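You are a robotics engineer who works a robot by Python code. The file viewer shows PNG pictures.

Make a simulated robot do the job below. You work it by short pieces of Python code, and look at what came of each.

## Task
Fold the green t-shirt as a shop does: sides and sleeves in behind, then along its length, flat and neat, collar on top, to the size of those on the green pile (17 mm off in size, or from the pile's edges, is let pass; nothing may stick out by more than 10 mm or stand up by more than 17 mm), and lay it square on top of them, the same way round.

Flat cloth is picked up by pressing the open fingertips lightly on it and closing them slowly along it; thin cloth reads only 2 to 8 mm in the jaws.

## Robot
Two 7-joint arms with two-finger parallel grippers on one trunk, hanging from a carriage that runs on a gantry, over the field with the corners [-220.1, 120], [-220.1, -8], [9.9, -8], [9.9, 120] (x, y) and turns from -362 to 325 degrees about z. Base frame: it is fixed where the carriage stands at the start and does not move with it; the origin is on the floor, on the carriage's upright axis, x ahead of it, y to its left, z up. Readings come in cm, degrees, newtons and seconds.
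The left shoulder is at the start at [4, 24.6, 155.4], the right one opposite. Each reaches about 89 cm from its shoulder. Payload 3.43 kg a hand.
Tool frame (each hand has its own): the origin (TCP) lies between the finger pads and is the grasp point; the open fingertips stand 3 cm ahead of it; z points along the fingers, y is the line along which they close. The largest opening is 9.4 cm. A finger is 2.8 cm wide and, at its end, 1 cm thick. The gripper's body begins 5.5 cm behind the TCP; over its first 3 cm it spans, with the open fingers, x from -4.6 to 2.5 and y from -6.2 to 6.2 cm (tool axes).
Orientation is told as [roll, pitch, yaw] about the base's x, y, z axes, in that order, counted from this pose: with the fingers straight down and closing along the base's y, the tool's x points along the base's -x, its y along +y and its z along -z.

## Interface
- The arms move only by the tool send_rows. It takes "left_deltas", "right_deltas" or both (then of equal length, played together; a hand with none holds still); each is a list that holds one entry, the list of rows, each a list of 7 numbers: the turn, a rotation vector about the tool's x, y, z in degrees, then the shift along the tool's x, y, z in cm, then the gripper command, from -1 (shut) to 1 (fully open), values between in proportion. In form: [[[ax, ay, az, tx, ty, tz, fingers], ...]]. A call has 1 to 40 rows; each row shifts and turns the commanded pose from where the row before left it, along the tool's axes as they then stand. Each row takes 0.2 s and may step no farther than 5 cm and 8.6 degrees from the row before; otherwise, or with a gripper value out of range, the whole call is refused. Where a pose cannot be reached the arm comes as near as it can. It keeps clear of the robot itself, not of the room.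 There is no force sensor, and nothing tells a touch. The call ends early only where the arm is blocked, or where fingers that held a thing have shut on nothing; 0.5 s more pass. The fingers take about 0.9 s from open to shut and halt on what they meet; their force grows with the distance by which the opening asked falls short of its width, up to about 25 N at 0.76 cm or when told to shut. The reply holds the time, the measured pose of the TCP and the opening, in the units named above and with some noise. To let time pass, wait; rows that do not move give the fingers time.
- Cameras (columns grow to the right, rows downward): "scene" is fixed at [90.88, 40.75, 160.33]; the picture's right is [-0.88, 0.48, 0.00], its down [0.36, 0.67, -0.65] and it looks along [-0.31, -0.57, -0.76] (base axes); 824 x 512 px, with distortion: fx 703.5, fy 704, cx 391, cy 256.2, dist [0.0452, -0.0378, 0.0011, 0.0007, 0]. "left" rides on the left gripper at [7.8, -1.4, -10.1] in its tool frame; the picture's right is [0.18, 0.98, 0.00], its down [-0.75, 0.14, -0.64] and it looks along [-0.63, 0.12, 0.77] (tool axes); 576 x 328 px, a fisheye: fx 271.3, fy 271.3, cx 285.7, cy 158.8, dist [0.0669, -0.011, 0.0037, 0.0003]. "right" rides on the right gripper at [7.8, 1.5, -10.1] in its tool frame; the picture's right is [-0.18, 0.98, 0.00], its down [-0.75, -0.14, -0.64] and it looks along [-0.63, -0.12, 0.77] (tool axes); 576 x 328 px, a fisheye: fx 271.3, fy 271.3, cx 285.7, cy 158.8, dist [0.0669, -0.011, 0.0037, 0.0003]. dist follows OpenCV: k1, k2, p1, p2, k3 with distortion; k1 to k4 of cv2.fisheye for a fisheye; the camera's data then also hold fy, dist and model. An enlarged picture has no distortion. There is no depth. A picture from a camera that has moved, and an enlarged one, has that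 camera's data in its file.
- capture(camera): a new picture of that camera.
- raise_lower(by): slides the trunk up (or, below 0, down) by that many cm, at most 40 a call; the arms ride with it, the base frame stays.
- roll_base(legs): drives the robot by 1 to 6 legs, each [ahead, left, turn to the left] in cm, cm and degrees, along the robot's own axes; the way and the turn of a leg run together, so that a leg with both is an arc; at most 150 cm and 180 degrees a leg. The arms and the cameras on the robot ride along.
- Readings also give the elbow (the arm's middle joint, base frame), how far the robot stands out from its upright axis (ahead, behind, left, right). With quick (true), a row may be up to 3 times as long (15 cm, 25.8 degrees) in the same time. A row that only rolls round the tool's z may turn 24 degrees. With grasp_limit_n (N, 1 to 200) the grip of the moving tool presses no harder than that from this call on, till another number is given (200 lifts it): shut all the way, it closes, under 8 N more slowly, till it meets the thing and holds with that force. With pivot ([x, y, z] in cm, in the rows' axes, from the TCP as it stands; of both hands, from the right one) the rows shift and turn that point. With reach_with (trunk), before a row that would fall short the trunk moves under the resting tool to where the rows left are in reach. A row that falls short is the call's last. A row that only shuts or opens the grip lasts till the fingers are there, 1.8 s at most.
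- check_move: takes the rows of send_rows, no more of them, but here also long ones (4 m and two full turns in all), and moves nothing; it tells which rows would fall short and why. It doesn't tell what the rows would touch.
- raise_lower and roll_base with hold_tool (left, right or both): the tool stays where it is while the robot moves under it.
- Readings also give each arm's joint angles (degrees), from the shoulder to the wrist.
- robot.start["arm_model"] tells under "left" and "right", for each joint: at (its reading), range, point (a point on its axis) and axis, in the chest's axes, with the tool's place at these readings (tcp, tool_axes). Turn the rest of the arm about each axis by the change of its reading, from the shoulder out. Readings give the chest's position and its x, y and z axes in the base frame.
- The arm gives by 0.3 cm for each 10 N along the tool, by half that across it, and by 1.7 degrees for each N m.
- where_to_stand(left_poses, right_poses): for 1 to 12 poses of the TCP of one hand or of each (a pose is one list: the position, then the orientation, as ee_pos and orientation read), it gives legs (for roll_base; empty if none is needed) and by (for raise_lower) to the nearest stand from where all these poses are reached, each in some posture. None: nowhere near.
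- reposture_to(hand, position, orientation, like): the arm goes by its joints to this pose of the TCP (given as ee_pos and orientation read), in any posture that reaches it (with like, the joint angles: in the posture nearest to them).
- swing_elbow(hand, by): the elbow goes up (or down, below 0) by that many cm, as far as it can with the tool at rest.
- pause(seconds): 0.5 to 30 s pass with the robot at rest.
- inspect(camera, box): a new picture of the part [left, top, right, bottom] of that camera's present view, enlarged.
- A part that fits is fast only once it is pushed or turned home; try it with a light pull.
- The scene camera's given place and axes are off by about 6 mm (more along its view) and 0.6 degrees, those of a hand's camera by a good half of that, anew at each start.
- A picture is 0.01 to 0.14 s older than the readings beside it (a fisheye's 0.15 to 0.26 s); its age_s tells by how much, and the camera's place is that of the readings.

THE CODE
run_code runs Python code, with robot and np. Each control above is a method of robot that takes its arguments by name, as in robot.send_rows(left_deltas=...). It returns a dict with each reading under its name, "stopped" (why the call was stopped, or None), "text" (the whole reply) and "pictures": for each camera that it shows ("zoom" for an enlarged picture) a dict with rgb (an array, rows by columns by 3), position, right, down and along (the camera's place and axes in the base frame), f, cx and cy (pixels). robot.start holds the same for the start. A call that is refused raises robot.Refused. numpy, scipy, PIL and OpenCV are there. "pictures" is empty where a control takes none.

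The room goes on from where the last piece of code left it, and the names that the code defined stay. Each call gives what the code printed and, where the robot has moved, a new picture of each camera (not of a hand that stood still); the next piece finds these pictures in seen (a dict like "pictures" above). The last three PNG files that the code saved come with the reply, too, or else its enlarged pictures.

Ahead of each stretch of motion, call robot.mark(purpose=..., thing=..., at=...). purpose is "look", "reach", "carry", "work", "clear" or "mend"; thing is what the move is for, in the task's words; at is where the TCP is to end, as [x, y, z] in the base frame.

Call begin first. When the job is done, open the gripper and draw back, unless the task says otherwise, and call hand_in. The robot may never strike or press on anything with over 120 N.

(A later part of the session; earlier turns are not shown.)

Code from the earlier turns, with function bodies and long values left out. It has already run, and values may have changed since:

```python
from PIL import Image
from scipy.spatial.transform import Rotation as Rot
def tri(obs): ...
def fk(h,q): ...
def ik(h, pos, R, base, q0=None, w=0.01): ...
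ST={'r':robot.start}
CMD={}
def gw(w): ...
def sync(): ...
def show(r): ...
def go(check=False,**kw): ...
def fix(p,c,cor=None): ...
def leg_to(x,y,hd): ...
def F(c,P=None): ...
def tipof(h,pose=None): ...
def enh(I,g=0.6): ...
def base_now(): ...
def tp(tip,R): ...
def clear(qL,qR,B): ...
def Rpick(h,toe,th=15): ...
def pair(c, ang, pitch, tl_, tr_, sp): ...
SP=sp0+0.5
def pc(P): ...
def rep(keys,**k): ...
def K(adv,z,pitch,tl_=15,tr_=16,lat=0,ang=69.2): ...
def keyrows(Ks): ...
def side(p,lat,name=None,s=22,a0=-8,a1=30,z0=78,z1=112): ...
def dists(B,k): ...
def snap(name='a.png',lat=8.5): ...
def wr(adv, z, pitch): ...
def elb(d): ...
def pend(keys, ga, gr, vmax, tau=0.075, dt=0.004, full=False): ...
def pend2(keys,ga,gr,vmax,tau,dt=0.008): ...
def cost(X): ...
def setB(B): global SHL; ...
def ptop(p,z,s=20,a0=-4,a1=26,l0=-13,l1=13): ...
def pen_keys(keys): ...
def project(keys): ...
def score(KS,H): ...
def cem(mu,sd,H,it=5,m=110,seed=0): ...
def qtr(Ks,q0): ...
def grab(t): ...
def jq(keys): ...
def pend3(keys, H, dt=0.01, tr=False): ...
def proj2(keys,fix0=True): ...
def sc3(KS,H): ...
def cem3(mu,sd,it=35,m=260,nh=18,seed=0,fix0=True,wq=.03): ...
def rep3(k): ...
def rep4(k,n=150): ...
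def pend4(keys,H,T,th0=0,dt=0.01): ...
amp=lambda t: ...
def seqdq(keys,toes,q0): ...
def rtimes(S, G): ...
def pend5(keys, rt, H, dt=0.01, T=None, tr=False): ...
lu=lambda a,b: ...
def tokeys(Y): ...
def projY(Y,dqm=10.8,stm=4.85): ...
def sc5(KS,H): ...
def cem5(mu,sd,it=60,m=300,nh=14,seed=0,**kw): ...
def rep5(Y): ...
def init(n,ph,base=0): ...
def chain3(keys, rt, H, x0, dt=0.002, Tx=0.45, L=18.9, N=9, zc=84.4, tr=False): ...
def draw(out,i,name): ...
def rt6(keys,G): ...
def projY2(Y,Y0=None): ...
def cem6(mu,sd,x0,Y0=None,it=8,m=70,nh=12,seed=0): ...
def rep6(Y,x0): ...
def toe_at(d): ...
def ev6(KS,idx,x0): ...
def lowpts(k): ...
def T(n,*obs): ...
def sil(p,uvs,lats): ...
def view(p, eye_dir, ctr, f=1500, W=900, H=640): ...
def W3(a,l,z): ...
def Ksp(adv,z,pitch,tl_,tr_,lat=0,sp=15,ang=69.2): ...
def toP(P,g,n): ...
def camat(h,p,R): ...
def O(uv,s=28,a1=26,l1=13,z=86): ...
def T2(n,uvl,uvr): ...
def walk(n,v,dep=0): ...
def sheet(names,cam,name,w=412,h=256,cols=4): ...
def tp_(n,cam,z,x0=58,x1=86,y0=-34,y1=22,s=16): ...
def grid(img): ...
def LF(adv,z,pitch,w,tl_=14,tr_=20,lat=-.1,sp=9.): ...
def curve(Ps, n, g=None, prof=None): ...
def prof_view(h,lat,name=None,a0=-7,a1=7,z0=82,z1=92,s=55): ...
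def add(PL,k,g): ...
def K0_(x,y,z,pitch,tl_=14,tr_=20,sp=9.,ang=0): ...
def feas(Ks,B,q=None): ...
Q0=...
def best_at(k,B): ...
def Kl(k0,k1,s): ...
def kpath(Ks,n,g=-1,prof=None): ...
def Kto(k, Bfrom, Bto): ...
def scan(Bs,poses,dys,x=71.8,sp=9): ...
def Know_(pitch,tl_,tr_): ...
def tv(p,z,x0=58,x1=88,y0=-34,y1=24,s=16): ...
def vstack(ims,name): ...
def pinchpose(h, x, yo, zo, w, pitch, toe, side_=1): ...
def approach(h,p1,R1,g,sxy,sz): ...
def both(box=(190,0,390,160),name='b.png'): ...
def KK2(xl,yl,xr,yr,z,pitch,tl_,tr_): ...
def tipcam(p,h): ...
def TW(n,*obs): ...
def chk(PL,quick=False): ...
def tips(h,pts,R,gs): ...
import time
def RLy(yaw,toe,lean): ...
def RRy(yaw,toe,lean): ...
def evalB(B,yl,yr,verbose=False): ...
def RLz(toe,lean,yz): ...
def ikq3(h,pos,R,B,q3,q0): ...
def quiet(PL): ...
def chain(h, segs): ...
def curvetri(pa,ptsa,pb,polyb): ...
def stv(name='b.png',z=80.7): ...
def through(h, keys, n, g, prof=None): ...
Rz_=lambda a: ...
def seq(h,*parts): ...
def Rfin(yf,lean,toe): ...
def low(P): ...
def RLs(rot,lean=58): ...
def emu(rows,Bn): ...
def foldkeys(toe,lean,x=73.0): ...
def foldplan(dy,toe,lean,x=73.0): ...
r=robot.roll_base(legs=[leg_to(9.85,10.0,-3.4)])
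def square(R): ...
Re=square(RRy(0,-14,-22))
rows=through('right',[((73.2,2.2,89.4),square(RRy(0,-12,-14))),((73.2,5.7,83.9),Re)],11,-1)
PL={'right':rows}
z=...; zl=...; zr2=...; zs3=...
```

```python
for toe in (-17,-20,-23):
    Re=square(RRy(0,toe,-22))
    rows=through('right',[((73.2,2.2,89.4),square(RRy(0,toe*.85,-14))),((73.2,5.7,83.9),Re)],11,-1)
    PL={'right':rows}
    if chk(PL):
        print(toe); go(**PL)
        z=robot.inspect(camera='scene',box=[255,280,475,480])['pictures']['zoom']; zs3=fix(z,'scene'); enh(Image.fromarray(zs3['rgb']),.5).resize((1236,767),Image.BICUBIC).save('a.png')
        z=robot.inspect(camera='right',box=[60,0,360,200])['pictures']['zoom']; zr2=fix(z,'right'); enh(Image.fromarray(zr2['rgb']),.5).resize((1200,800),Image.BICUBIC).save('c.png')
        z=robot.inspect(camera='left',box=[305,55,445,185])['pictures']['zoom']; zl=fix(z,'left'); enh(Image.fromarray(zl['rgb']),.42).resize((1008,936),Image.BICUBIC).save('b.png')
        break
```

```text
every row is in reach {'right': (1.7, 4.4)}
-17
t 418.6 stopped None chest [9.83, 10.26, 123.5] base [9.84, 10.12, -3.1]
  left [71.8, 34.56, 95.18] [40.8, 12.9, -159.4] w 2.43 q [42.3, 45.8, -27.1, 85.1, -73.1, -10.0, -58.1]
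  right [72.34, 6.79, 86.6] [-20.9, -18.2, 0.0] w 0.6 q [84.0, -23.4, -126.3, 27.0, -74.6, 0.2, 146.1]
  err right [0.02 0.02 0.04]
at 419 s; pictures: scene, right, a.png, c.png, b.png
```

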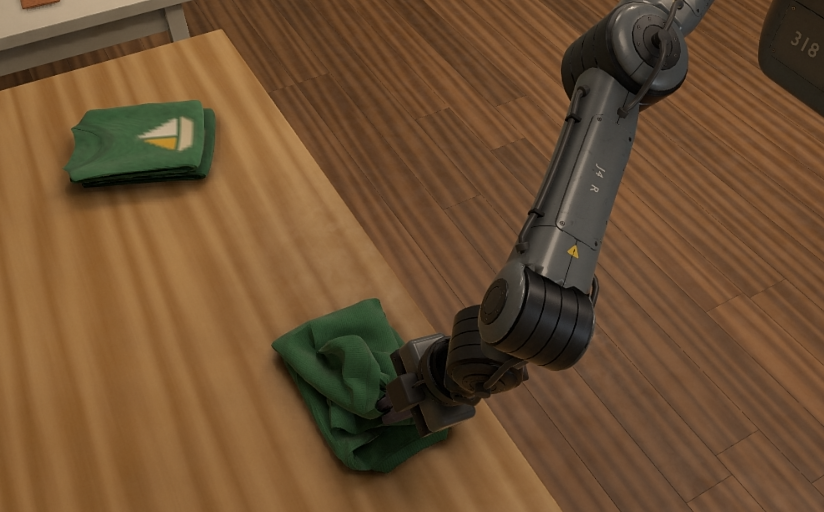

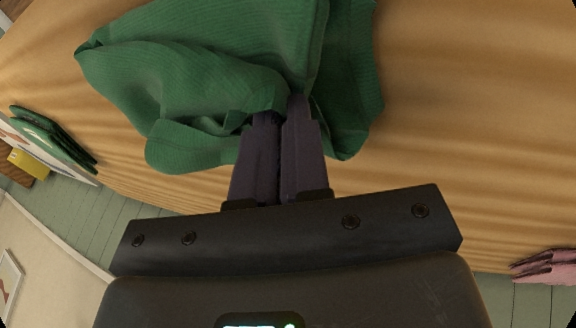

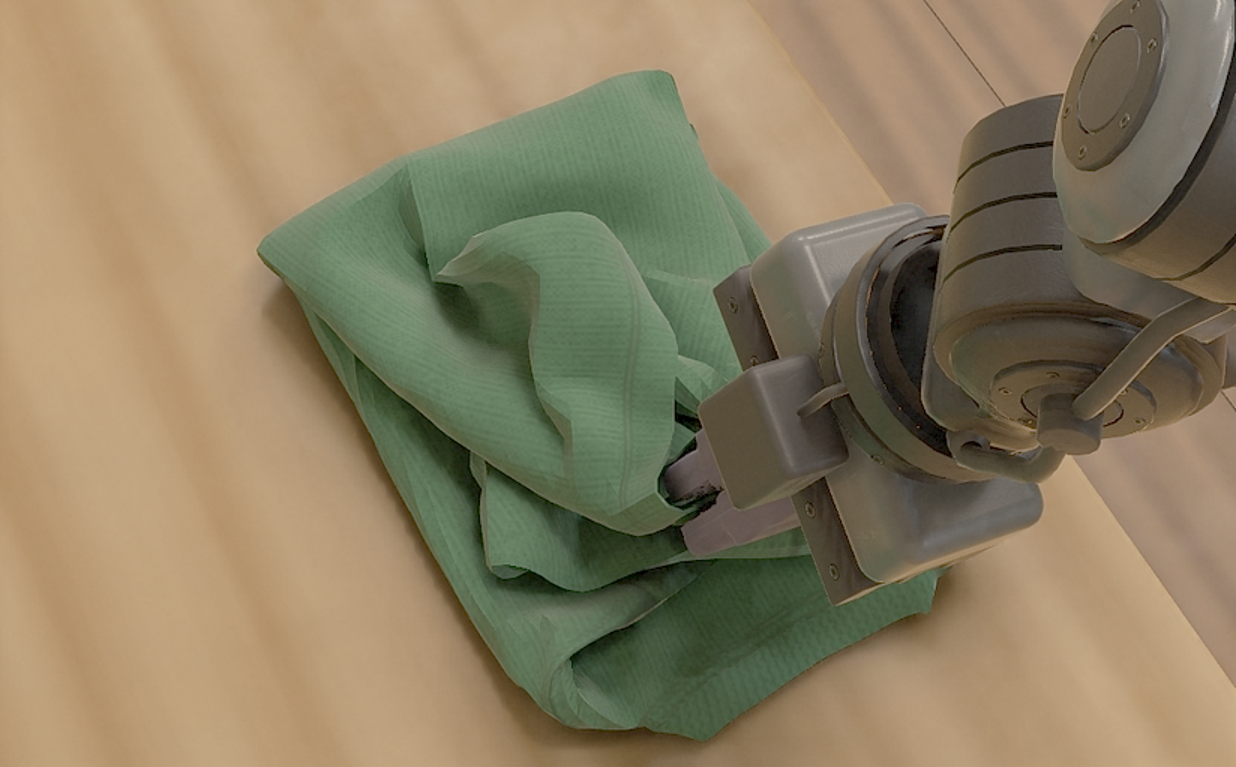

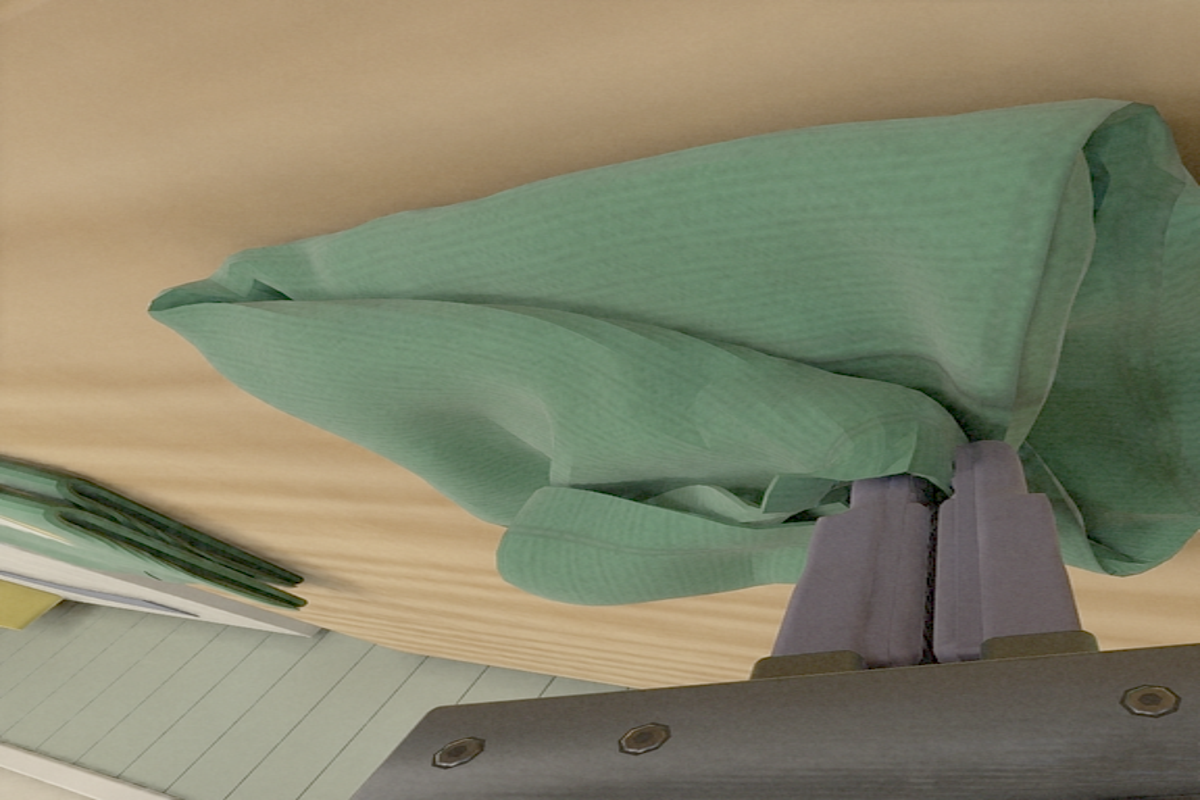

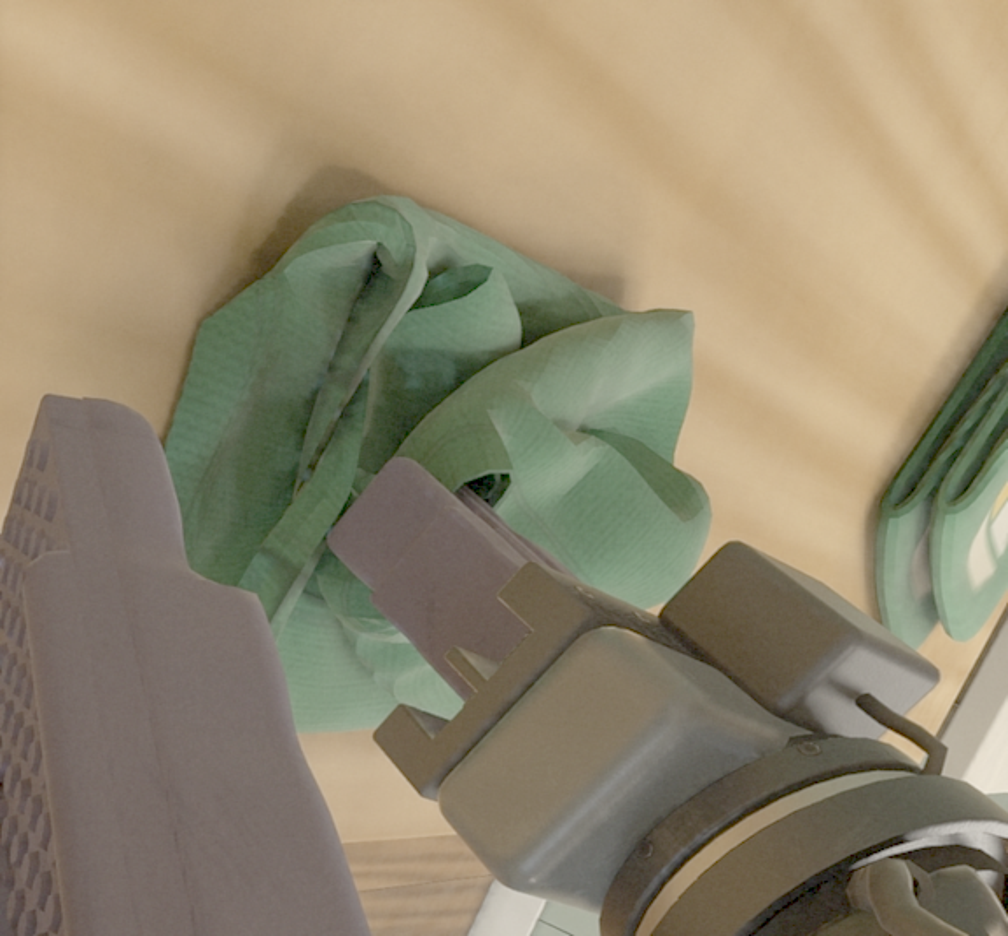

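```python
t0,R_=tipof('right'),CMD['right'][1]
for toe in (-20,-24):
    rows=seq('right',lambda:[tp(t0+[0,0,dz],R_)+(gw(2.4),) for dz in (-.2,-.4,-.4,-.3)],
      lambda:through('right',[((72.4,6.6,86.5),square(RRy(0,toe,-20))),((72.0,4.5,92),RRy(0,-16,-8)),((73.0,0.0,94),RRy(0,-8,0))],11,gw(3.0)))
    PL={'right':rows}
    if chk(PL):
        robot.mark(purpose='clear',thing='green t-shirt',at=list(rows[-1][0]))
        go(**PL)
        z=robot.inspect(camera='scene',box=[255,280,475,480])['pictures']['zoom']; zs3=fix(z,'scene'); enh(Image.fromarray(zs3['rgb']),.5).resize((1236,767),Image.BICUBIC).save('a.png')
        z=robot.inspect(camera='right',box=[120,0,420,200])['pictures']['zoom']; zr2=fix(z,'right'); enh(Image.fromarray(zr2['rgb']),.5).resize((1200,800),Image.BICUBIC).save('c.png')
        z=robot.inspect(camera='left',box=[305,55,445,185])['pictures']['zoom']; zl=fix(z,'left'); enh(Image.fromarray(zl['rgb']),.42).resize((1008,936),Image.BICUBIC).save('b.png')
        break
```

```text
every row is in reach {'right': (1.7, 3.9)}
t 422.0 stopped None chest [9.82, 10.26, 123.49] base [9.84, 10.13, -3.1]
  left [71.78, 34.57, 95.16] [40.8, 12.9, -159.4] w 2.43 q [42.3, 45.8, -27.0, 85.1, -73.1, -10.0, -58.1]
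  right [72.55, 0.02, 97.01] [0.1, -8.0, 0.0] w 3.0 q [98.7, 6.1, -109.3, 58.4, -73.4, 10.9, 140.6]
  err right [-0.03  0.02  0.04]
at 422 s; pictures: scene, right, a.png, c.png, b.png
```

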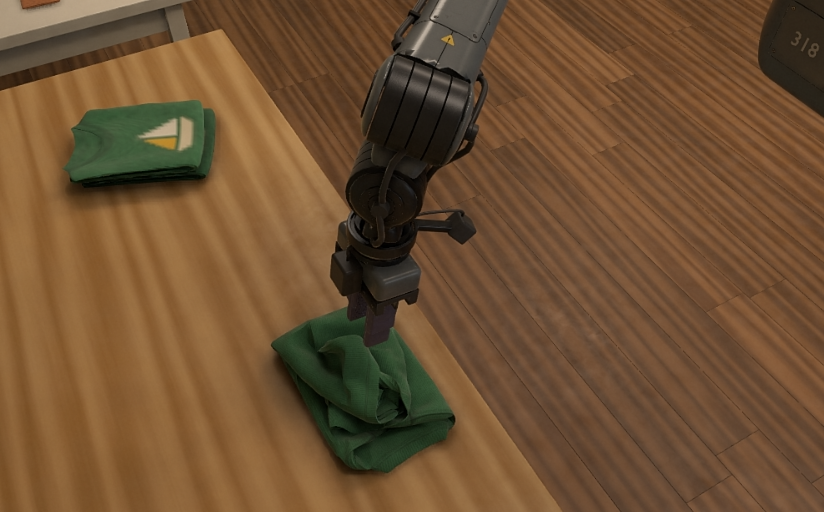

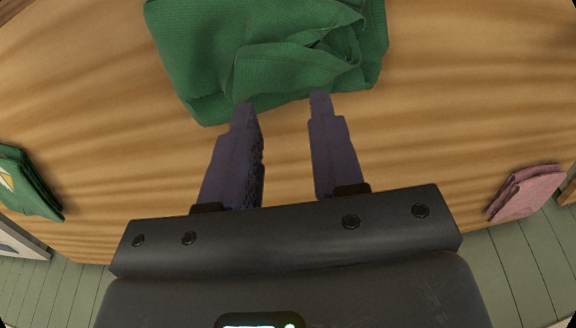

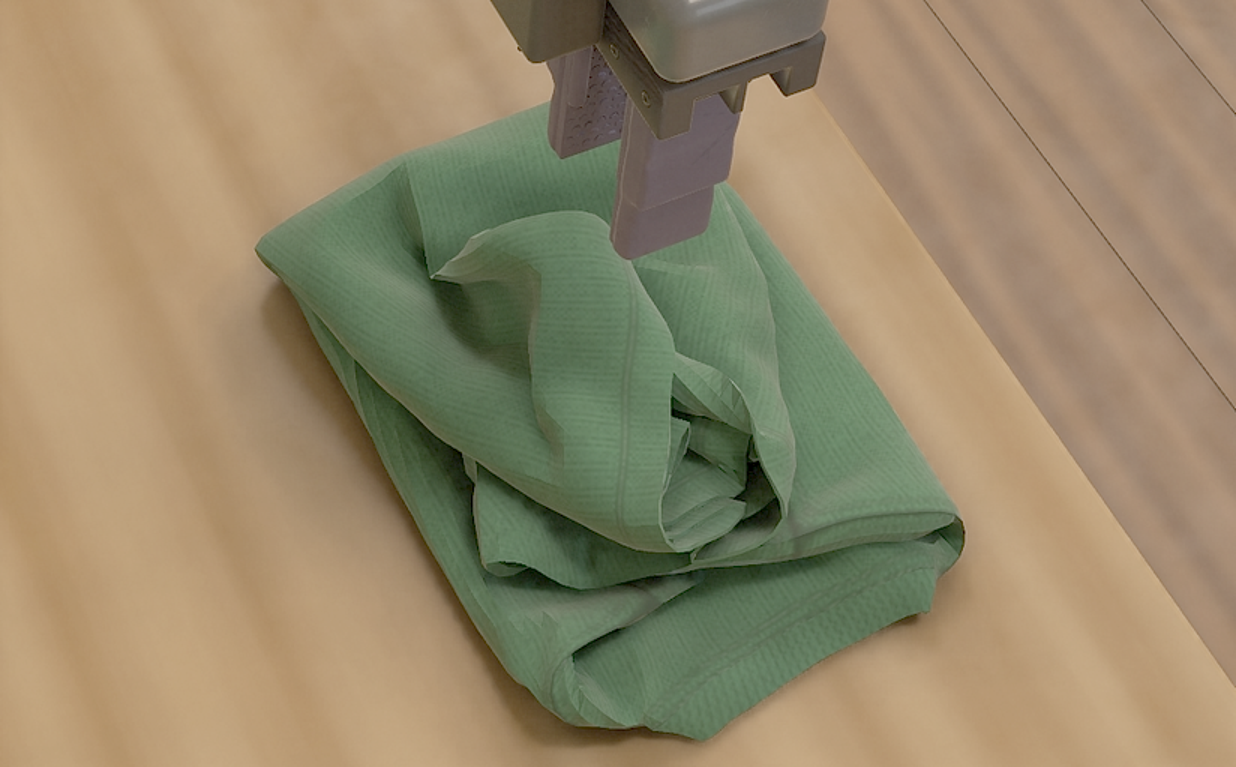

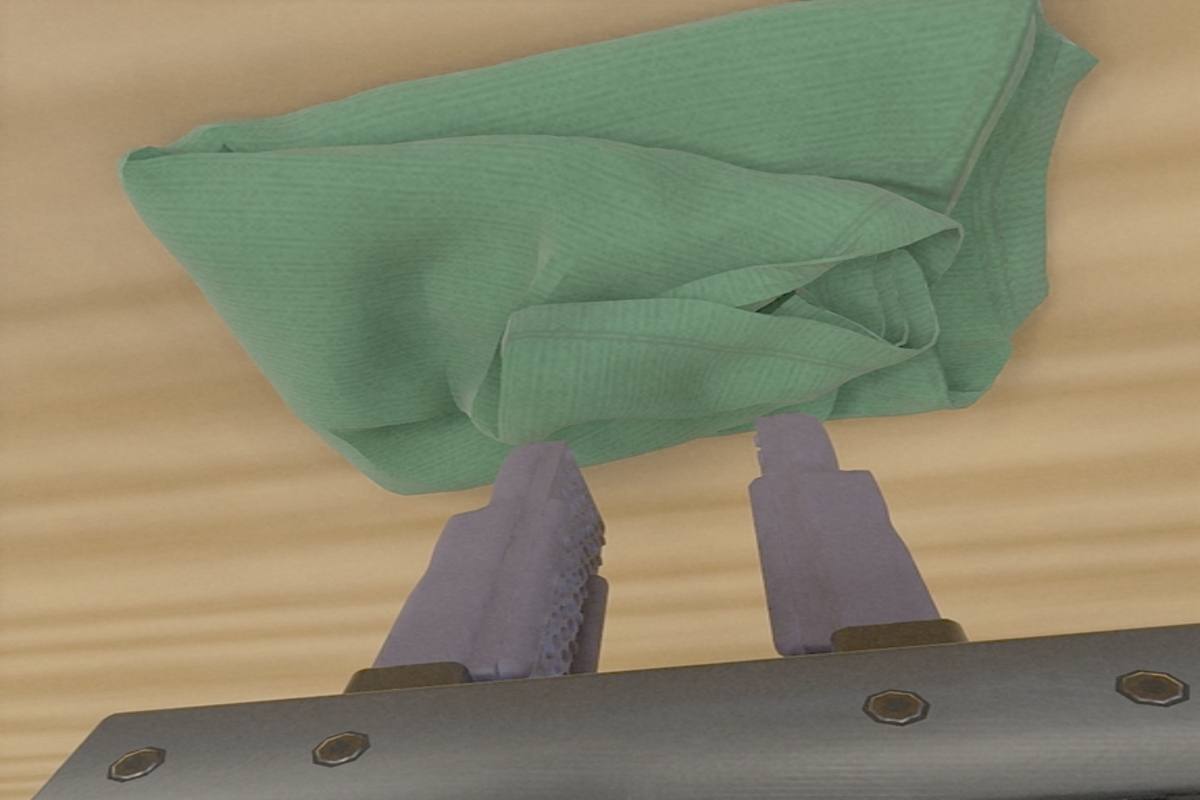

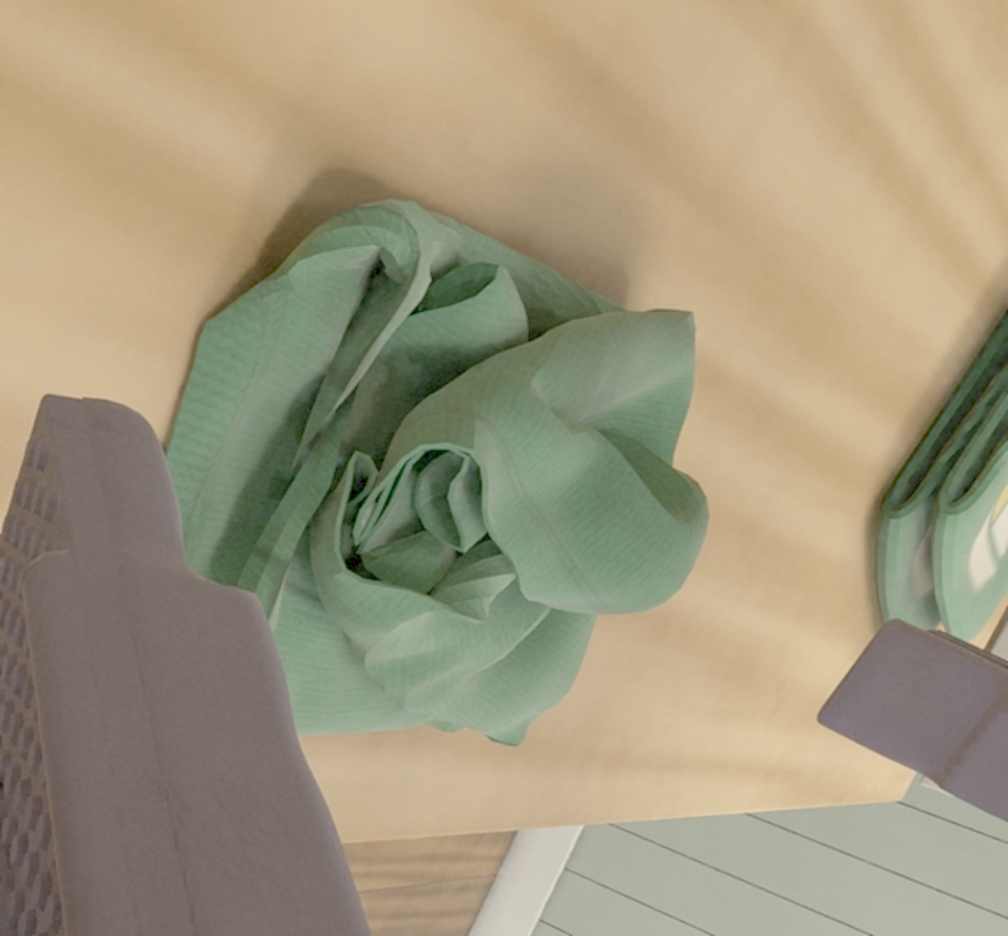

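```python
kS=1/1.5; kR=np.array([576/1200,576/800]); kL=np.array([576/1008,576/936])
def tr(n,s=None,r=None,l=None):
    o=[]
    if s is not None: o.append((zs3,np.array(s)*kS))
    if r is not None: o.append((zr2,np.array(r)*kR))
    if l is not None: o.append((zl,np.array(l)*kL))
    print(n,*tri(o))
tr('nose far',s=(257,248),l=(692,312))
tr('nose near',r=(122,160),l=(520,742))
tr('nose crease',s=(408,155),r=(325,432))
tr('far neck',s=(707,740),l=(205,322))
tr('near neck',s=(930,612),r=(1097,60))
tr('far lobe end',s=(690,552),r=(935,335))
tr('near lobe end',s=(783,520),r=(962,232))
tr('far lobe edge',s=(673,372),r=(755,311))
tr('far lobe crest',s=(480,235),l=(690,520))
tr('far lobe dent',s=(437,277),l=(585,432))
tr('near lobe kink',s=(750,433),r=(835,262))
curvetri(zr2,[np.array(p)*kR for p in [(700,299),(650,298),(580,303),(515,312)]],zl,[np.array(p)*kL for p in [(485,470),(490,530),(520,595),(560,610),(620,614),(660,603),(695,570),(708,520)]])
curvetri(zr2,[np.array(p)*kR for p in [(700,299),(650,298),(580,303),(515,312)]],zs3,[np.array(p)*kS for p in [(668,430),(675,350),(655,305),(632,262),(600,222),(570,211)]])
```

```text
nose far [ 81.74 -11.22  82.19] [0.16, 0.16]
nose near [ 66.22 -10.87  83.2 ] [0.01, 0.01]
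nose crease [ 76.2  -10.82  84.39] [0.11, 0.11]
far neck [76.34 11.04 80.55] [0.13, 0.13]
near neck [68.28 10.85 80.66] [0.01, 0.01]
far lobe end [75.04  6.8  84.54] [0.34, 0.34]
near lobe end [71.75  7.26 84.1 ] [0.09, 0.09]
far lobe edge [72.7   2.06 86.05] [0.0, 0.0]
far lobe crest [75.54 -5.09 86.93] [0.46, 0.46]
far lobe dent [76.91 -7.01 82.4 ] [0.11, 0.11]
near lobe kink [71.58  4.36 85.07] [0.35, 0.35]
[336.   215.28] [71.81  0.89 86.57] [0.0, 0.0] [309. 371.]
[312.   214.56] [71.73 -0.23 86.15] [0.0, 0.0] [310. 371.]
[278.4  218.16] [72.62 -2.25 83.61] [0.0, 0.0] [286. 340.]
[247.2  224.64] [71.65 -3.43 85.95] [0.0, 0.0] [331. 376.]
[336.   215.28] [72.15  0.86 85.79] [0.0, 0.0] [447. 227.]
[312.   214.56] [71.97 -0.28 85.59] [0.0, 0.0] [439. 209.]
[278.4  218.16] [71.83 -1.93 85.51] [0.0, 0.0] [426. 183.]
[247.2  224.64] [71.87 -3.56 85.4 ] [0.0, 0.0] [410. 161.]
at 422 s; pictures: none, as the robot has not moved
```

```python
import linecache
ks=[k for k in linecache.cache if not k.endswith('.py') or 'piece' in k or 'code' in k]
print(len(ks),ks[:3],ks[-3:])
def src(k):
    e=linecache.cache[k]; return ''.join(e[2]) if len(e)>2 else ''
hits=[k for k in ks if 'pinchpose(' in src(k)]
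print(hits)
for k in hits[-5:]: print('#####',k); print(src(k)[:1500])
```

```text
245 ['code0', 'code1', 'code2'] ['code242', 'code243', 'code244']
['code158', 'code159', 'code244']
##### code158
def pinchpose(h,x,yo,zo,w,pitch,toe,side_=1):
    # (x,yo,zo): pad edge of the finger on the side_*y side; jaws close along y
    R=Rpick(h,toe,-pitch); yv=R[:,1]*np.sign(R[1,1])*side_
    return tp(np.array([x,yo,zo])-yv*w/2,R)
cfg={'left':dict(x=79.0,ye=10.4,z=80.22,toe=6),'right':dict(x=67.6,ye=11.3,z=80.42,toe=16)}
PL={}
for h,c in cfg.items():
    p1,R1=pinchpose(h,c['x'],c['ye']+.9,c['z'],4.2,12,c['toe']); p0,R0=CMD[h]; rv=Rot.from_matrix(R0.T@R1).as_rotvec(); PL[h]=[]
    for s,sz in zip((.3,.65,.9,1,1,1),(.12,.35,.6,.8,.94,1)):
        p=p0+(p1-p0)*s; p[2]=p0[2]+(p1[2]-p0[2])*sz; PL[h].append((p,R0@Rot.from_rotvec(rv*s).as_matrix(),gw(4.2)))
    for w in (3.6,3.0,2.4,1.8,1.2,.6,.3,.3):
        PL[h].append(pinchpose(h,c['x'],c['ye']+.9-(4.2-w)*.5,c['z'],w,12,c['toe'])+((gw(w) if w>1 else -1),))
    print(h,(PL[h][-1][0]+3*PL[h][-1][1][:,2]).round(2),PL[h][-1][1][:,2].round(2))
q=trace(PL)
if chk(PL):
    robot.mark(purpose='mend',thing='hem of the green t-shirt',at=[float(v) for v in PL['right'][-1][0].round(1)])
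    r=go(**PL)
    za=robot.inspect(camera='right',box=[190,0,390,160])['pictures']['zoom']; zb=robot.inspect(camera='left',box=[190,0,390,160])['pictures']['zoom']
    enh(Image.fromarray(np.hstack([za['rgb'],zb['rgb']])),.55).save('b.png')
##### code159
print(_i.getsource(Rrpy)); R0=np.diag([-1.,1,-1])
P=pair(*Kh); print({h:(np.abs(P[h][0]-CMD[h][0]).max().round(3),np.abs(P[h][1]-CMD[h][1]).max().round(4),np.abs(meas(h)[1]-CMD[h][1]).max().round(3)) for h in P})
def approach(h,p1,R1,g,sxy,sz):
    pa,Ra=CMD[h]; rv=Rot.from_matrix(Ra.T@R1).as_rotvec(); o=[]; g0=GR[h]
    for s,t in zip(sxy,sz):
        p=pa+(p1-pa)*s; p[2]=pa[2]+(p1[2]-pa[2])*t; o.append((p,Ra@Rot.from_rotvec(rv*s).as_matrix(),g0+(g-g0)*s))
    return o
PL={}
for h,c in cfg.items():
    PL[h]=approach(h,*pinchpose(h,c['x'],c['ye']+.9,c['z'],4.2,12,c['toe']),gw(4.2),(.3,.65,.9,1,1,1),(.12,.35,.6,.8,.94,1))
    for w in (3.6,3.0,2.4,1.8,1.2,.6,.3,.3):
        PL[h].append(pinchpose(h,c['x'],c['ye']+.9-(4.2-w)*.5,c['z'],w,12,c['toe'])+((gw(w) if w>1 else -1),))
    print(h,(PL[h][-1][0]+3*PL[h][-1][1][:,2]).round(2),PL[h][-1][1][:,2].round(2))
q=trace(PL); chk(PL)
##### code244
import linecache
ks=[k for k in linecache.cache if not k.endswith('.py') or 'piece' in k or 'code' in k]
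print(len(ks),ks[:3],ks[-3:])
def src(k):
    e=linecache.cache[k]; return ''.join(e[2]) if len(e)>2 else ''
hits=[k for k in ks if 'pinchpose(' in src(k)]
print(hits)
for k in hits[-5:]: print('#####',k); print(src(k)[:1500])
at 422 s; pictures: none, as the robot has not moved
```

```python
import re
print(len(Q0),Q0[:3], SP)
B5=(9.9,-7.66,-29.8,110.0)
def Kq(adv,z,pitch,tl_,tr_,sp,lat=-.3): return Ksp(adv,z,pitch,tl_,tr_,lat,sp)
print('old',[dists(B5,Kq(*k,22,7,13,.1)) for k in ((11.1,91.7,76),(13.4,104.4,89.5),(13.7,107.6,91),(12,93.3,80))])
for sp,tl_,tr_ in ((8.5,22,7),(8.5,26,7),(8.5,22,12),(8.5,18,14)):
    for hd in (-29.8,-31,-32):
        print(sp,tl_,tr_,hd,[dists((9.9,-7.9,hd,110),Kq(*k,tl_,tr_,sp)) for k in ((11.1,91.7,76),(13.7,107.6,91),(12,93.3,80))])
```

```text
2 [{'left': array([ 50.,  -5., -30.,  50.,   0., -80., -60.]), 'right': array([ 70.,  20., -60.,  50., -30., -50.,  60.])}, {'left': array([ 50.,   0.,   0.,  50.,   0., -90., -90.]), 'right': array([ 50.,  10., -10.,  60.,   0., -90.,  90.])}] 13.020090556757712
old [[69.5, 69.1], [69.9, 69.7], [70.0, 69.9], [70.0, 69.7]]
8.5 22 7 -29.8 [[70.5, 68.9], [71.0, 69.7], [71.0, 69.5]]
8.5 22 7 -31 [[70.0, 69.4], [70.5, 70.2], [70.5, 70.0]]
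8.5 22 7 -32 [[69.6, 69.8], [70.1, 70.6], [70.0, 70.4]]
8.5 26 7 -29.8 [[70.4, 68.9], [71.0, 69.7], [70.9, 69.5]]
8.5 26 7 -31 [[69.9, 69.4], [70.5, 70.2], [70.4, 70.0]]
8.5 26 7 -32 [[69.5, 69.8], [70.0, 70.6], [70.0, 70.4]]
8.5 22 12 -29.8 [[70.5, 69.3], [71.0, 70.1], [71.0, 69.9]]
8.5 22 12 -31 [[70.0, 69.8], [70.5, 70.6], [70.5, 70.4]]
8.5 22 12 -32 [[69.6, 70.3], [70.1, 71.1], [70.0, 70.8]]
8.5 18 14 -29.8 [[70.7, 69.6], [71.2, 70.3], [71.2, 70.1]]
8.5 18 14 -31 [[70.2, 70.1], [70.7, 70.8], [70.7, 70.6]]
8.5 18 14 -32 [[69.8, 70.5], [70.3, 71.3], [70.2, 71.0]]
at 422 s; pictures: none, as the robot has not moved
```

```python
import itertools
def best_q(k,B):
    P=pair(*k); c={}
    seeds={'left':[[50,-5,-30,50,0,-80,-60],[50,0,0,50,0,-90,-90],[60,0,0,30,-15,-95,-130],[80,30,-80,50,60,-60,-150]],'right':[[70,20,-60,50,-30,-50,60],[50,10,-10,60,0,-90,90],[55,-12,-55,60,-30,-60,60],[85,20,-100,55,-60,15,120]]}
    for h in P:
        c[h]=[s[0] for s in (ik(h,P[h][0],P[h][1],B,q0=q) for q in seeds[h]) if s[1]<.1 and s[2]<.6]
        if not c[h]: return None
    o=[(float(clear(a,b,B)[0]),clear(a,b,B)[1],a.astype(int).tolist(),b.astype(int).tolist()) for a in c['left'] for b in c['right']]
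    return max(o),min(o)[0]
t_=time.time()
for tl_,tr_,sp in ((22,8,9),):
    k=K0_(73.7,-9.3,81,-12,tl_,tr_,sp)
    for hd,by in itertools.product((-30,-38,-46),(-4,2,8,14)):
        B=(9.9,by,hd,116); d=dists(B,k)
        if max(d)<70: print(B,d,best_q(k,B))
print(time.time()-t_)
```

```text
(9.9, -4, -30, 116) [68.9, 67.9] None
(9.9, 2, -38, 116) [68.4, 69.9] None
0.21013855934143066
at 422 s; pictures: none, as the robot has not moved
```

```python
def maxadv2(tl_,tr_,sp,z=107.6,pitch=91,ang=69.2):
    best=(-9,0)
    for hd in np.arange(-42,-26,.5):
        lo,hi=5,16
        for _ in range(12):
            m=(lo+hi)/2
            if max(dists((9.9,-7.9,hd,110),Ksp(m,z,pitch,tl_,tr_,-.3,sp,ang)))<=70.0: lo=m
            else: hi=m
        best=max(best,(round(lo,2),hd))
    return best
for tl_,tr_,sp in ((22,7,13),(22,7,9),(18,10,9),(16,12,9),(14,14,9),(14,16,9),(12,18,9),(10,22,9),(14,10,9),(10,14,9)): print(tl_,tr_,sp,maxadv2(tl_,tr_,sp))
t_=time.time()
for tl_,tr_,sp in ((14,16,9),(16,14,9),(14,14,9)):
    k=K0_(73.7,-9.3,81,-12,tl_,tr_,sp)
    for hd,by,cz in itertools.product((-24,-30,-36),(-4,0,4),(114,121)):
        B=(9.9,by,hd,cz); d=dists(B,k)
        if max(d)<70:
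            b=best_q(k,B)
            if b: print(tl_,tr_,B,d,b)
print(time.time()-t_)
```

```text
22 7 13 (13.8, np.float64(-30.0))
22 7 9 (13.32, np.float64(-31.5))
18 10 9 (13.09, np.float64(-31.5))
16 12 9 (12.9, np.float64(-31.0))
14 14 9 (12.68, np.float64(-31.0))
14 16 9 (12.62, np.float64(-31.0))
12 18 9 (12.32, np.float64(-31.0))
10 22 9 (11.85, np.float64(-30.5))
14 10 9 (12.93, np.float64(-31.5))
10 14 9 (12.44, np.float64(-32.0))
14 16 (9.9, 4, -30, 114) [69.8, 63.5] ((3.7, (12, 8), [70, -1, 2, 20, -16, -108, -132], [89, -14, -102, 46, -61, 9, 126]), 0.1)
14 14 (9.9, 4, -30, 114) [69.8, 64.2] ((3.1, (12, 8), [70, -1, 2, 20, -16, -108, -132], [90, -17, -104, 41, -62, 13, 124]), -0.5)
5.508126258850098
at 422 s; pictures: none, as the robot has not moved
```

```python
def sols(h,P,B,n=7):
    out=[]; sg=1
    seeds={'left':[[60,0,0,30,-15,-100,-130],[65,10,-40,35,40,-100,-165],[70,15,-70,30,-70,-60,-60],[60,0,40,30,-50,-95,-100],[80,20,-100,35,70,-20,-140]],'right':[[85,-10,-100,50,-60,10,120],[95,-5,-125,50,-40,20,130],[55,-12,-55,60,-30,-60,60]]}[h]
    for q in seeds:
        s=ik(h,P[0],P[1],B,q0=q)
        if s[1]<.1 and s[2]<.6 and not any(np.abs(s[0]-o).max()<8 for o in out): out.append(s[0])
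    return out
res=[]; t_=time.time()
for (tl_,tr_,sp) in ((13,16,9.5),):
    k=K0_(73.7,-9.3,81,-13,tl_,tr_,sp); P=pair(*k)
    for hd,by,cz in itertools.product((-30,-36,-42),(2,6,10),(110,116)):
        B=(9.9,by,hd,cz); d=dists(B,k)
        if max(d)>70: print(B,d); continue
        A,C=sols('left',P['left'],B),sols('right',P['right'],B)
        o=sorted([(float(clear(a,b,B)[0]),a.astype(int).tolist(),b.astype(int).tolist()) for a in A for b in C])
        print(B,d,len(A),len(C),o[-1] if o else None)
print(time.time()-t_); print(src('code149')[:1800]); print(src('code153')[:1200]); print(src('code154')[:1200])
```

```text
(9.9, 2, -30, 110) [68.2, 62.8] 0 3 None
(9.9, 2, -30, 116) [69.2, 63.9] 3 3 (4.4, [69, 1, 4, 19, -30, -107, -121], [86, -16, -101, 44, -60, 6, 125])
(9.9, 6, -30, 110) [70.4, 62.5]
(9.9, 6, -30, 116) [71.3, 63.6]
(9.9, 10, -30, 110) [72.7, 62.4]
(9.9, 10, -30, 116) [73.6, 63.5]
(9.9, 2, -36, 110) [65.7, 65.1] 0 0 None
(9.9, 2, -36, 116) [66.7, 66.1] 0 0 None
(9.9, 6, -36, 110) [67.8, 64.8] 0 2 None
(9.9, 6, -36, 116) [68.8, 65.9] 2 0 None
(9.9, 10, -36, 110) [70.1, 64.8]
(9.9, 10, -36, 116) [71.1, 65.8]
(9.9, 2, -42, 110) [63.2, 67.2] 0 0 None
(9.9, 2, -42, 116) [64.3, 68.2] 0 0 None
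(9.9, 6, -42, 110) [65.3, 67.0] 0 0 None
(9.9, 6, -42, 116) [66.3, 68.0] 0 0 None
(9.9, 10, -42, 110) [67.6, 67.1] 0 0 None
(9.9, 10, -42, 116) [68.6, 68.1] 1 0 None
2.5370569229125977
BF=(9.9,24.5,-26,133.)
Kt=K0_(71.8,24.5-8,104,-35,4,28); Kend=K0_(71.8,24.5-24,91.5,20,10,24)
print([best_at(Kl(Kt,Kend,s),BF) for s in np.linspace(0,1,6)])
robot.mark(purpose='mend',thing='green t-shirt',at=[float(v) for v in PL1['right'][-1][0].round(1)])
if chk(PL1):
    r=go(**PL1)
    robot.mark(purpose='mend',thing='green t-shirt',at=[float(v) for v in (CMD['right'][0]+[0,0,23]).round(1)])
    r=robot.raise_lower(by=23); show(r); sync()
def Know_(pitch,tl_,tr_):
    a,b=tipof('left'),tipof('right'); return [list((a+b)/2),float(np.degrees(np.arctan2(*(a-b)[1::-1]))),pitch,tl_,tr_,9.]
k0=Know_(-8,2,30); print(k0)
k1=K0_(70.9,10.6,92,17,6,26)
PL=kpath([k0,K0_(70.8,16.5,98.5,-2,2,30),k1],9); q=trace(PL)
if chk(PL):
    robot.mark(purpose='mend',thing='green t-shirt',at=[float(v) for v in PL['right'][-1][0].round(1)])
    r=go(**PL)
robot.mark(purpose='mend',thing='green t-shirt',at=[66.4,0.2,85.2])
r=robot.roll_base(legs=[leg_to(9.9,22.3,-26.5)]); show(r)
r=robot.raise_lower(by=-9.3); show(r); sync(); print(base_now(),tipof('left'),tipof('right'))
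at 422 s; pictures: none, as the robot has not moved
```

```python
robot.mark(purpose='reach',thing='green t-shirt (its fold)',at=[68.2,-10.0,83.8])
r=robot.roll_base(legs=[leg_to(9.9,1.8,-30.2)]); show(r); sync(); print(r['stopped'],tipof('left').round(1),tipof('right').round(1),base_now())
z=robot.inspect(camera='scene',box=[255,280,475,480])['pictures']['zoom']; zs3=fix(z,'scene')
kpre=K0_(73.7,-10.3,93.5,-13,13,16,9.5); Pp=pair(*kpre)
for name,mids in (('direct',[]),):
    PL=curve([{h:Pp[h][:2] for h in Pp}],18,g=gw(5.0)); print(name,quiet({'left':PL['left']}),'|',quiet({'right':PL['right']}))
print(ik('left',*Pp['left'][:2],base_now(),q0=[69,1,4,19,-30,-107,-121]))
```

```text
t 424.1 stopped None chest [7.89, 2.05, 123.49] base [7.97, 2.19, -30.3]
  left [74.08, -4.96, 95.17] [40.8, 12.9, 173.1] w 2.43 q [42.3, 45.8, -27.1, 85.1, -73.1, -10.0, -58.1]
  right [58.83, -35.99, 96.98] [0.0, -8.0, -27.5] w 3.0 q [98.7, 6.1, -109.3, 58.3, -73.4, 10.9, 140.5]
None [74.3 -7.  93. ] [ 59.2 -36.2  94. ] (7.89, 2.05, -30.3, 123.49)
direct left hand would fall short: row 14, 15, 16, 17 (row 14: joint 3 at its end (1 is at the shoulder); short by 0.4 cm and 3.0 degrees | every row is in reach
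(array([  73.,   -0.,   -4.,   19.,   -0., -109., -147.]), 0.27, 0.3)
at 424 s; pictures: scene, right, left, 685_zoom.png
```

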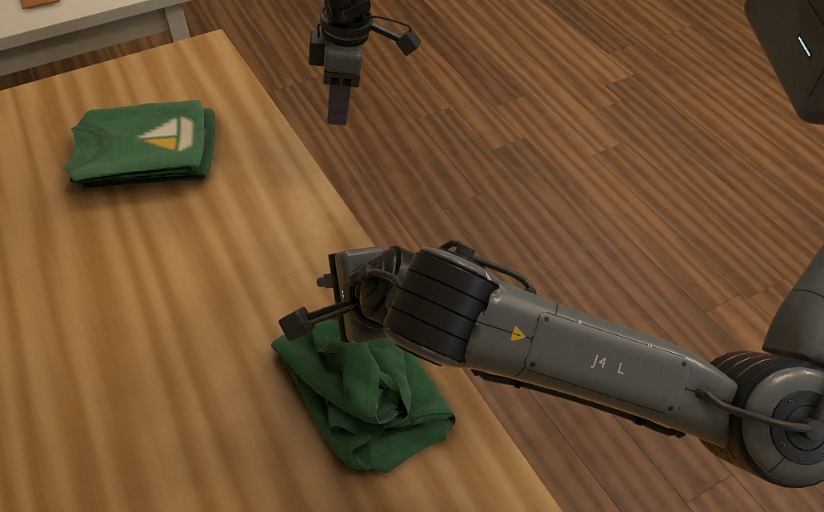

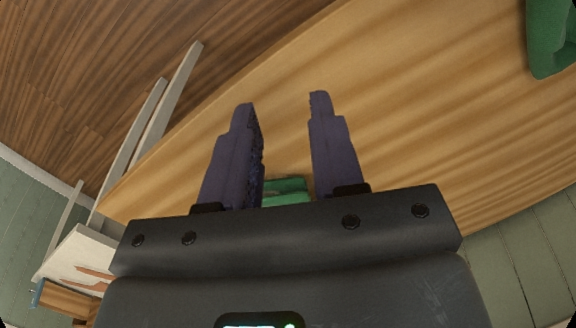

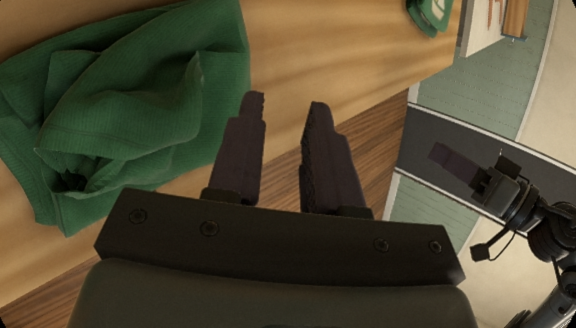

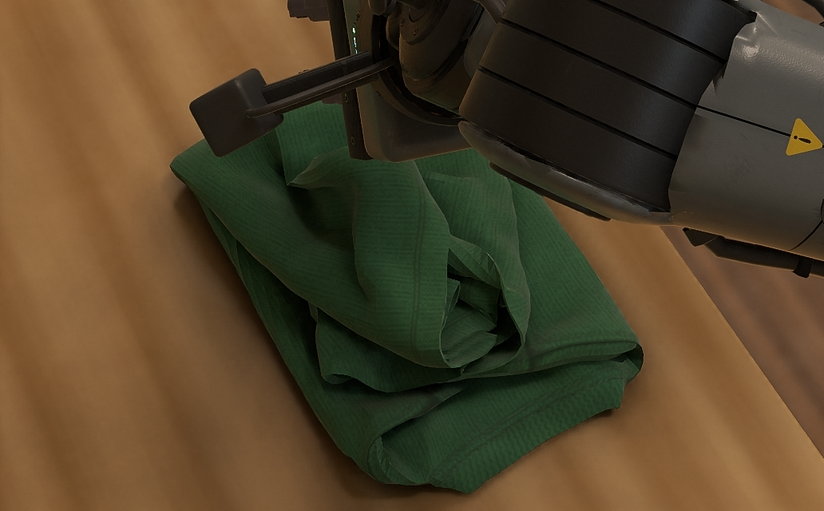

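```python
pl=F('left'); pl_a=pl
z=robot.inspect(camera='left',box=[0,0,290,240])['pictures']['zoom']; zl=fix(z,'left'); enh(Image.fromarray(zl['rgb']),.45).resize((1160,960),Image.BICUBIC).save('a.png')
Bn=(9.9,1.5,-30.2,123.5)
kpre=K0_(73.7,-10.3,93.5,-13,13,16,9.5); Pp=pair(*kpre)
t_l=Pp['left'][0]+3*Pp['left'][1][:,2]
c0=CMD['left']
sh=np.array([Bn[0]-base_now()[0],Bn[1]-base_now()[1],0])
def tryL(keys,n=22):
    return through('left',[(np.array(t)-sh,R_) for t,R_ in keys],n,gw(5.0))
for nm,keys in (('a',[((78,-7,93),Rpick('left',-15,-5)),((78,-9,93.3),Rpick('left',0,8)),(t_l,Pp['left'][1])]),
                ('b',[((78,-7,93),Rpick('left',-20,10)),((78,-9,93.3),Rpick('left',-5,15)),(t_l,Pp['left'][1])]),
                ('c',[((78,-7,93),Rpick('left',-8,-12)),((78,-9,93.3),Rpick('left',6,0)),(t_l,Pp['left'][1])]),
                ('d',[((80,-7,93),Rpick('left',-22,-12)),((80,-9,93.3),Rpick('left',-5,-3)),(t_l,Pp['left'][1])])):
    print(nm,quiet({'left':tryL(keys)}))
```

```text
a left hand would fall short: row 19, 20 (row 19: joint 3 at its end (1 is at the shoulder); short by 0.4 cm and 3.0 degrees; anothe
b left hand would fall short: row 19, 20, 21 (row 19: joint 3, 5 at its end (1 is at the shoulder); short by 0.5 cm and 3.0 degrees;
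c left hand would fall short: row 19, 20 (row 19: joint 3 at its end (1 is at the shoulder); short by 0.4 cm and 3.0 degrees; anothe
d left hand would fall short: row 19, 20 (row 19: joint 3 at its end (1 is at the shoulder); short by 0.3 cm and 4.0 degrees; anothe
at 424 s; pictures: scene, a.png
```

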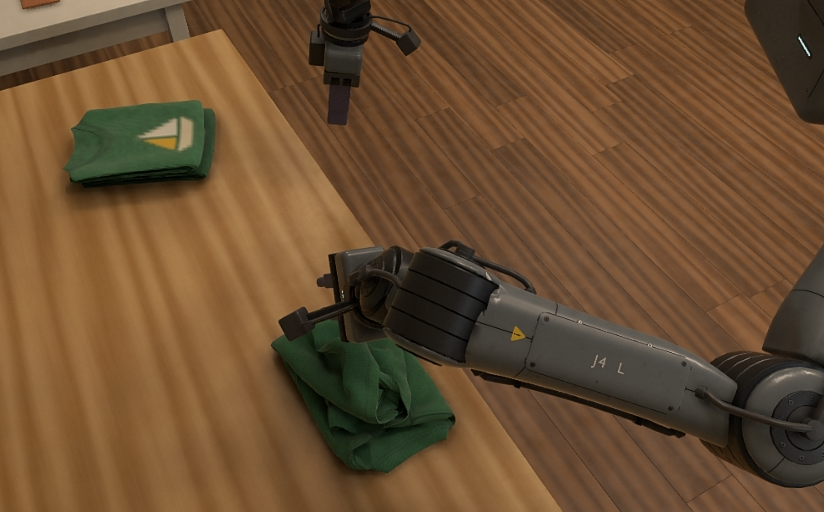

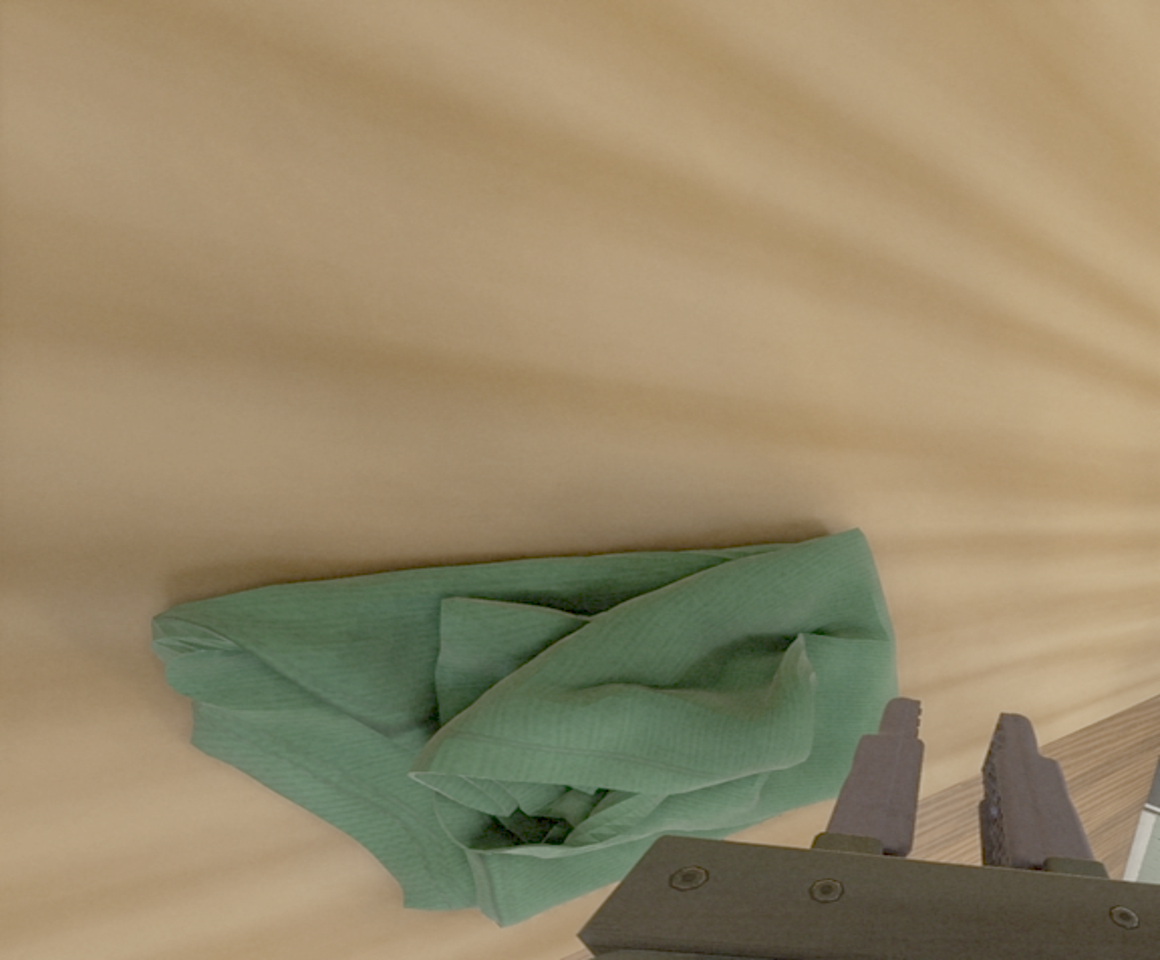

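```python
B=base_now(); qL=np.array(ST['r']['left_joint angles'])
def fkw(h,q,B):
    p,R_,_=fk(h,q); Rb=Rz_(B[2]); return Rb@p+[B[0],B[1],B[3]],Rb@R_
tgt=(Pp['left'][0]-sh+[0,0,0.5],Pp['left'][1])
for like in ([69,1,4,19,-30,-107,-121],[69,5,0,25,-10,-107,-140]):
    s=ik('left',*tgt,B,q0=like); print(s)
    print([ (lambda p,R_:(p+3*R_[:,2]).round(0).tolist())(*fkw('left',qL+(s[0]-qL)*u,B)) for u in np.linspace(0,1,7)])
def rpy_of(R_): return Rot.from_matrix(R_@np.diag([-1.,1,-1]).T).as_euler('xyz',degrees=True)
print(rpy_of(CMD['left'][1]),ST['r']['left_orientation'],rpy_of(tgt[1]))
```

```text
(array([  73.,    0.,    3.,   19.,  -21., -110., -128.]), 1.41, 0.3)
[[74.0, -7.0, 93.0], [85.0, -8.0, 97.0], [93.0, -7.0, 98.0], [96.0, -5.0, 98.0], [94.0, -6.0, 95.0], [87.0, -8.0, 93.0], [78.0, -11.0, 94.0]]
(array([  73.,    0.,    3.,   19.,  -21., -110., -128.]), 1.41, 0.3)
[[74.0, -7.0, 93.0], [85.0, -8.0, 97.0], [93.0, -7.0, 98.0], [96.0, -5.0, 98.0], [94.0, -6.0, 95.0], [87.0, -8.0, 93.0], [78.0, -11.0, 94.0]]
[ 40.8  12.9 173.1] [40.8, 12.9, 173.1] [ -13.351733    -12.63812802 -176.92734741]
at 424 s; pictures: none, as the robot has not moved
```

```python
r=robot.roll_base(legs=[leg_to(9.95,1.5,-30.2)]); show(r); sync(); B=base_now(); print(B)
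tgt=tp((78.6,-10.6,93.0),Rpick('left',5,13))
s=ik('left',*tgt,B,q0=[69,1,4,25,-20,-105,-130]); print(s)
qL=np.array(ST['r']['left_joint angles'])
print([ (lambda p,R_:(p+3*R_[:,2]).round(0).tolist())(*fkw('left',qL+(s[0]-qL)*u,B)) for u in np.linspace(0,1,7)])
if s[1]<.1:
    r=robot.reposture_to(hand='left',position=[float(v) for v in tgt[0]],orientation=[float(v) for v in rpy_of(tgt[1])],like=[float(v) for v in s[0]]); show(r); sync(); print(r['stopped'],tipof('left').round(2))
```

```text
t 425.3 stopped None chest [9.98, 1.46, 123.5] base [9.92, 1.16, -30.6]
  left [76.23, -5.44, 95.25] [40.8, 13.0, 173.3] w 2.43 q [42.3, 45.8, -27.0, 85.1, -73.1, -10.0, -58.1]
  right [61.03, -36.5, 97.04] [0.1, -8.1, -27.4] w 3.0 q [98.7, 6.1, -109.3, 58.3, -73.4, 10.8, 140.5]
(9.98, 1.46, -30.6, 123.5)
(array([  72.,    1.,    9.,   19.,  -58., -110.,  -94.]), 0.81, 0.2)
[[76.0, -7.0, 93.0], [86.0, -8.0, 95.0], [91.0, -7.0, 96.0], [93.0, -6.0, 95.0], [91.0, -7.0, 94.0], [86.0, -9.0, 92.0], [79.0, -12.0, 93.0]]
at 425 s; pictures: scene, right, left
```

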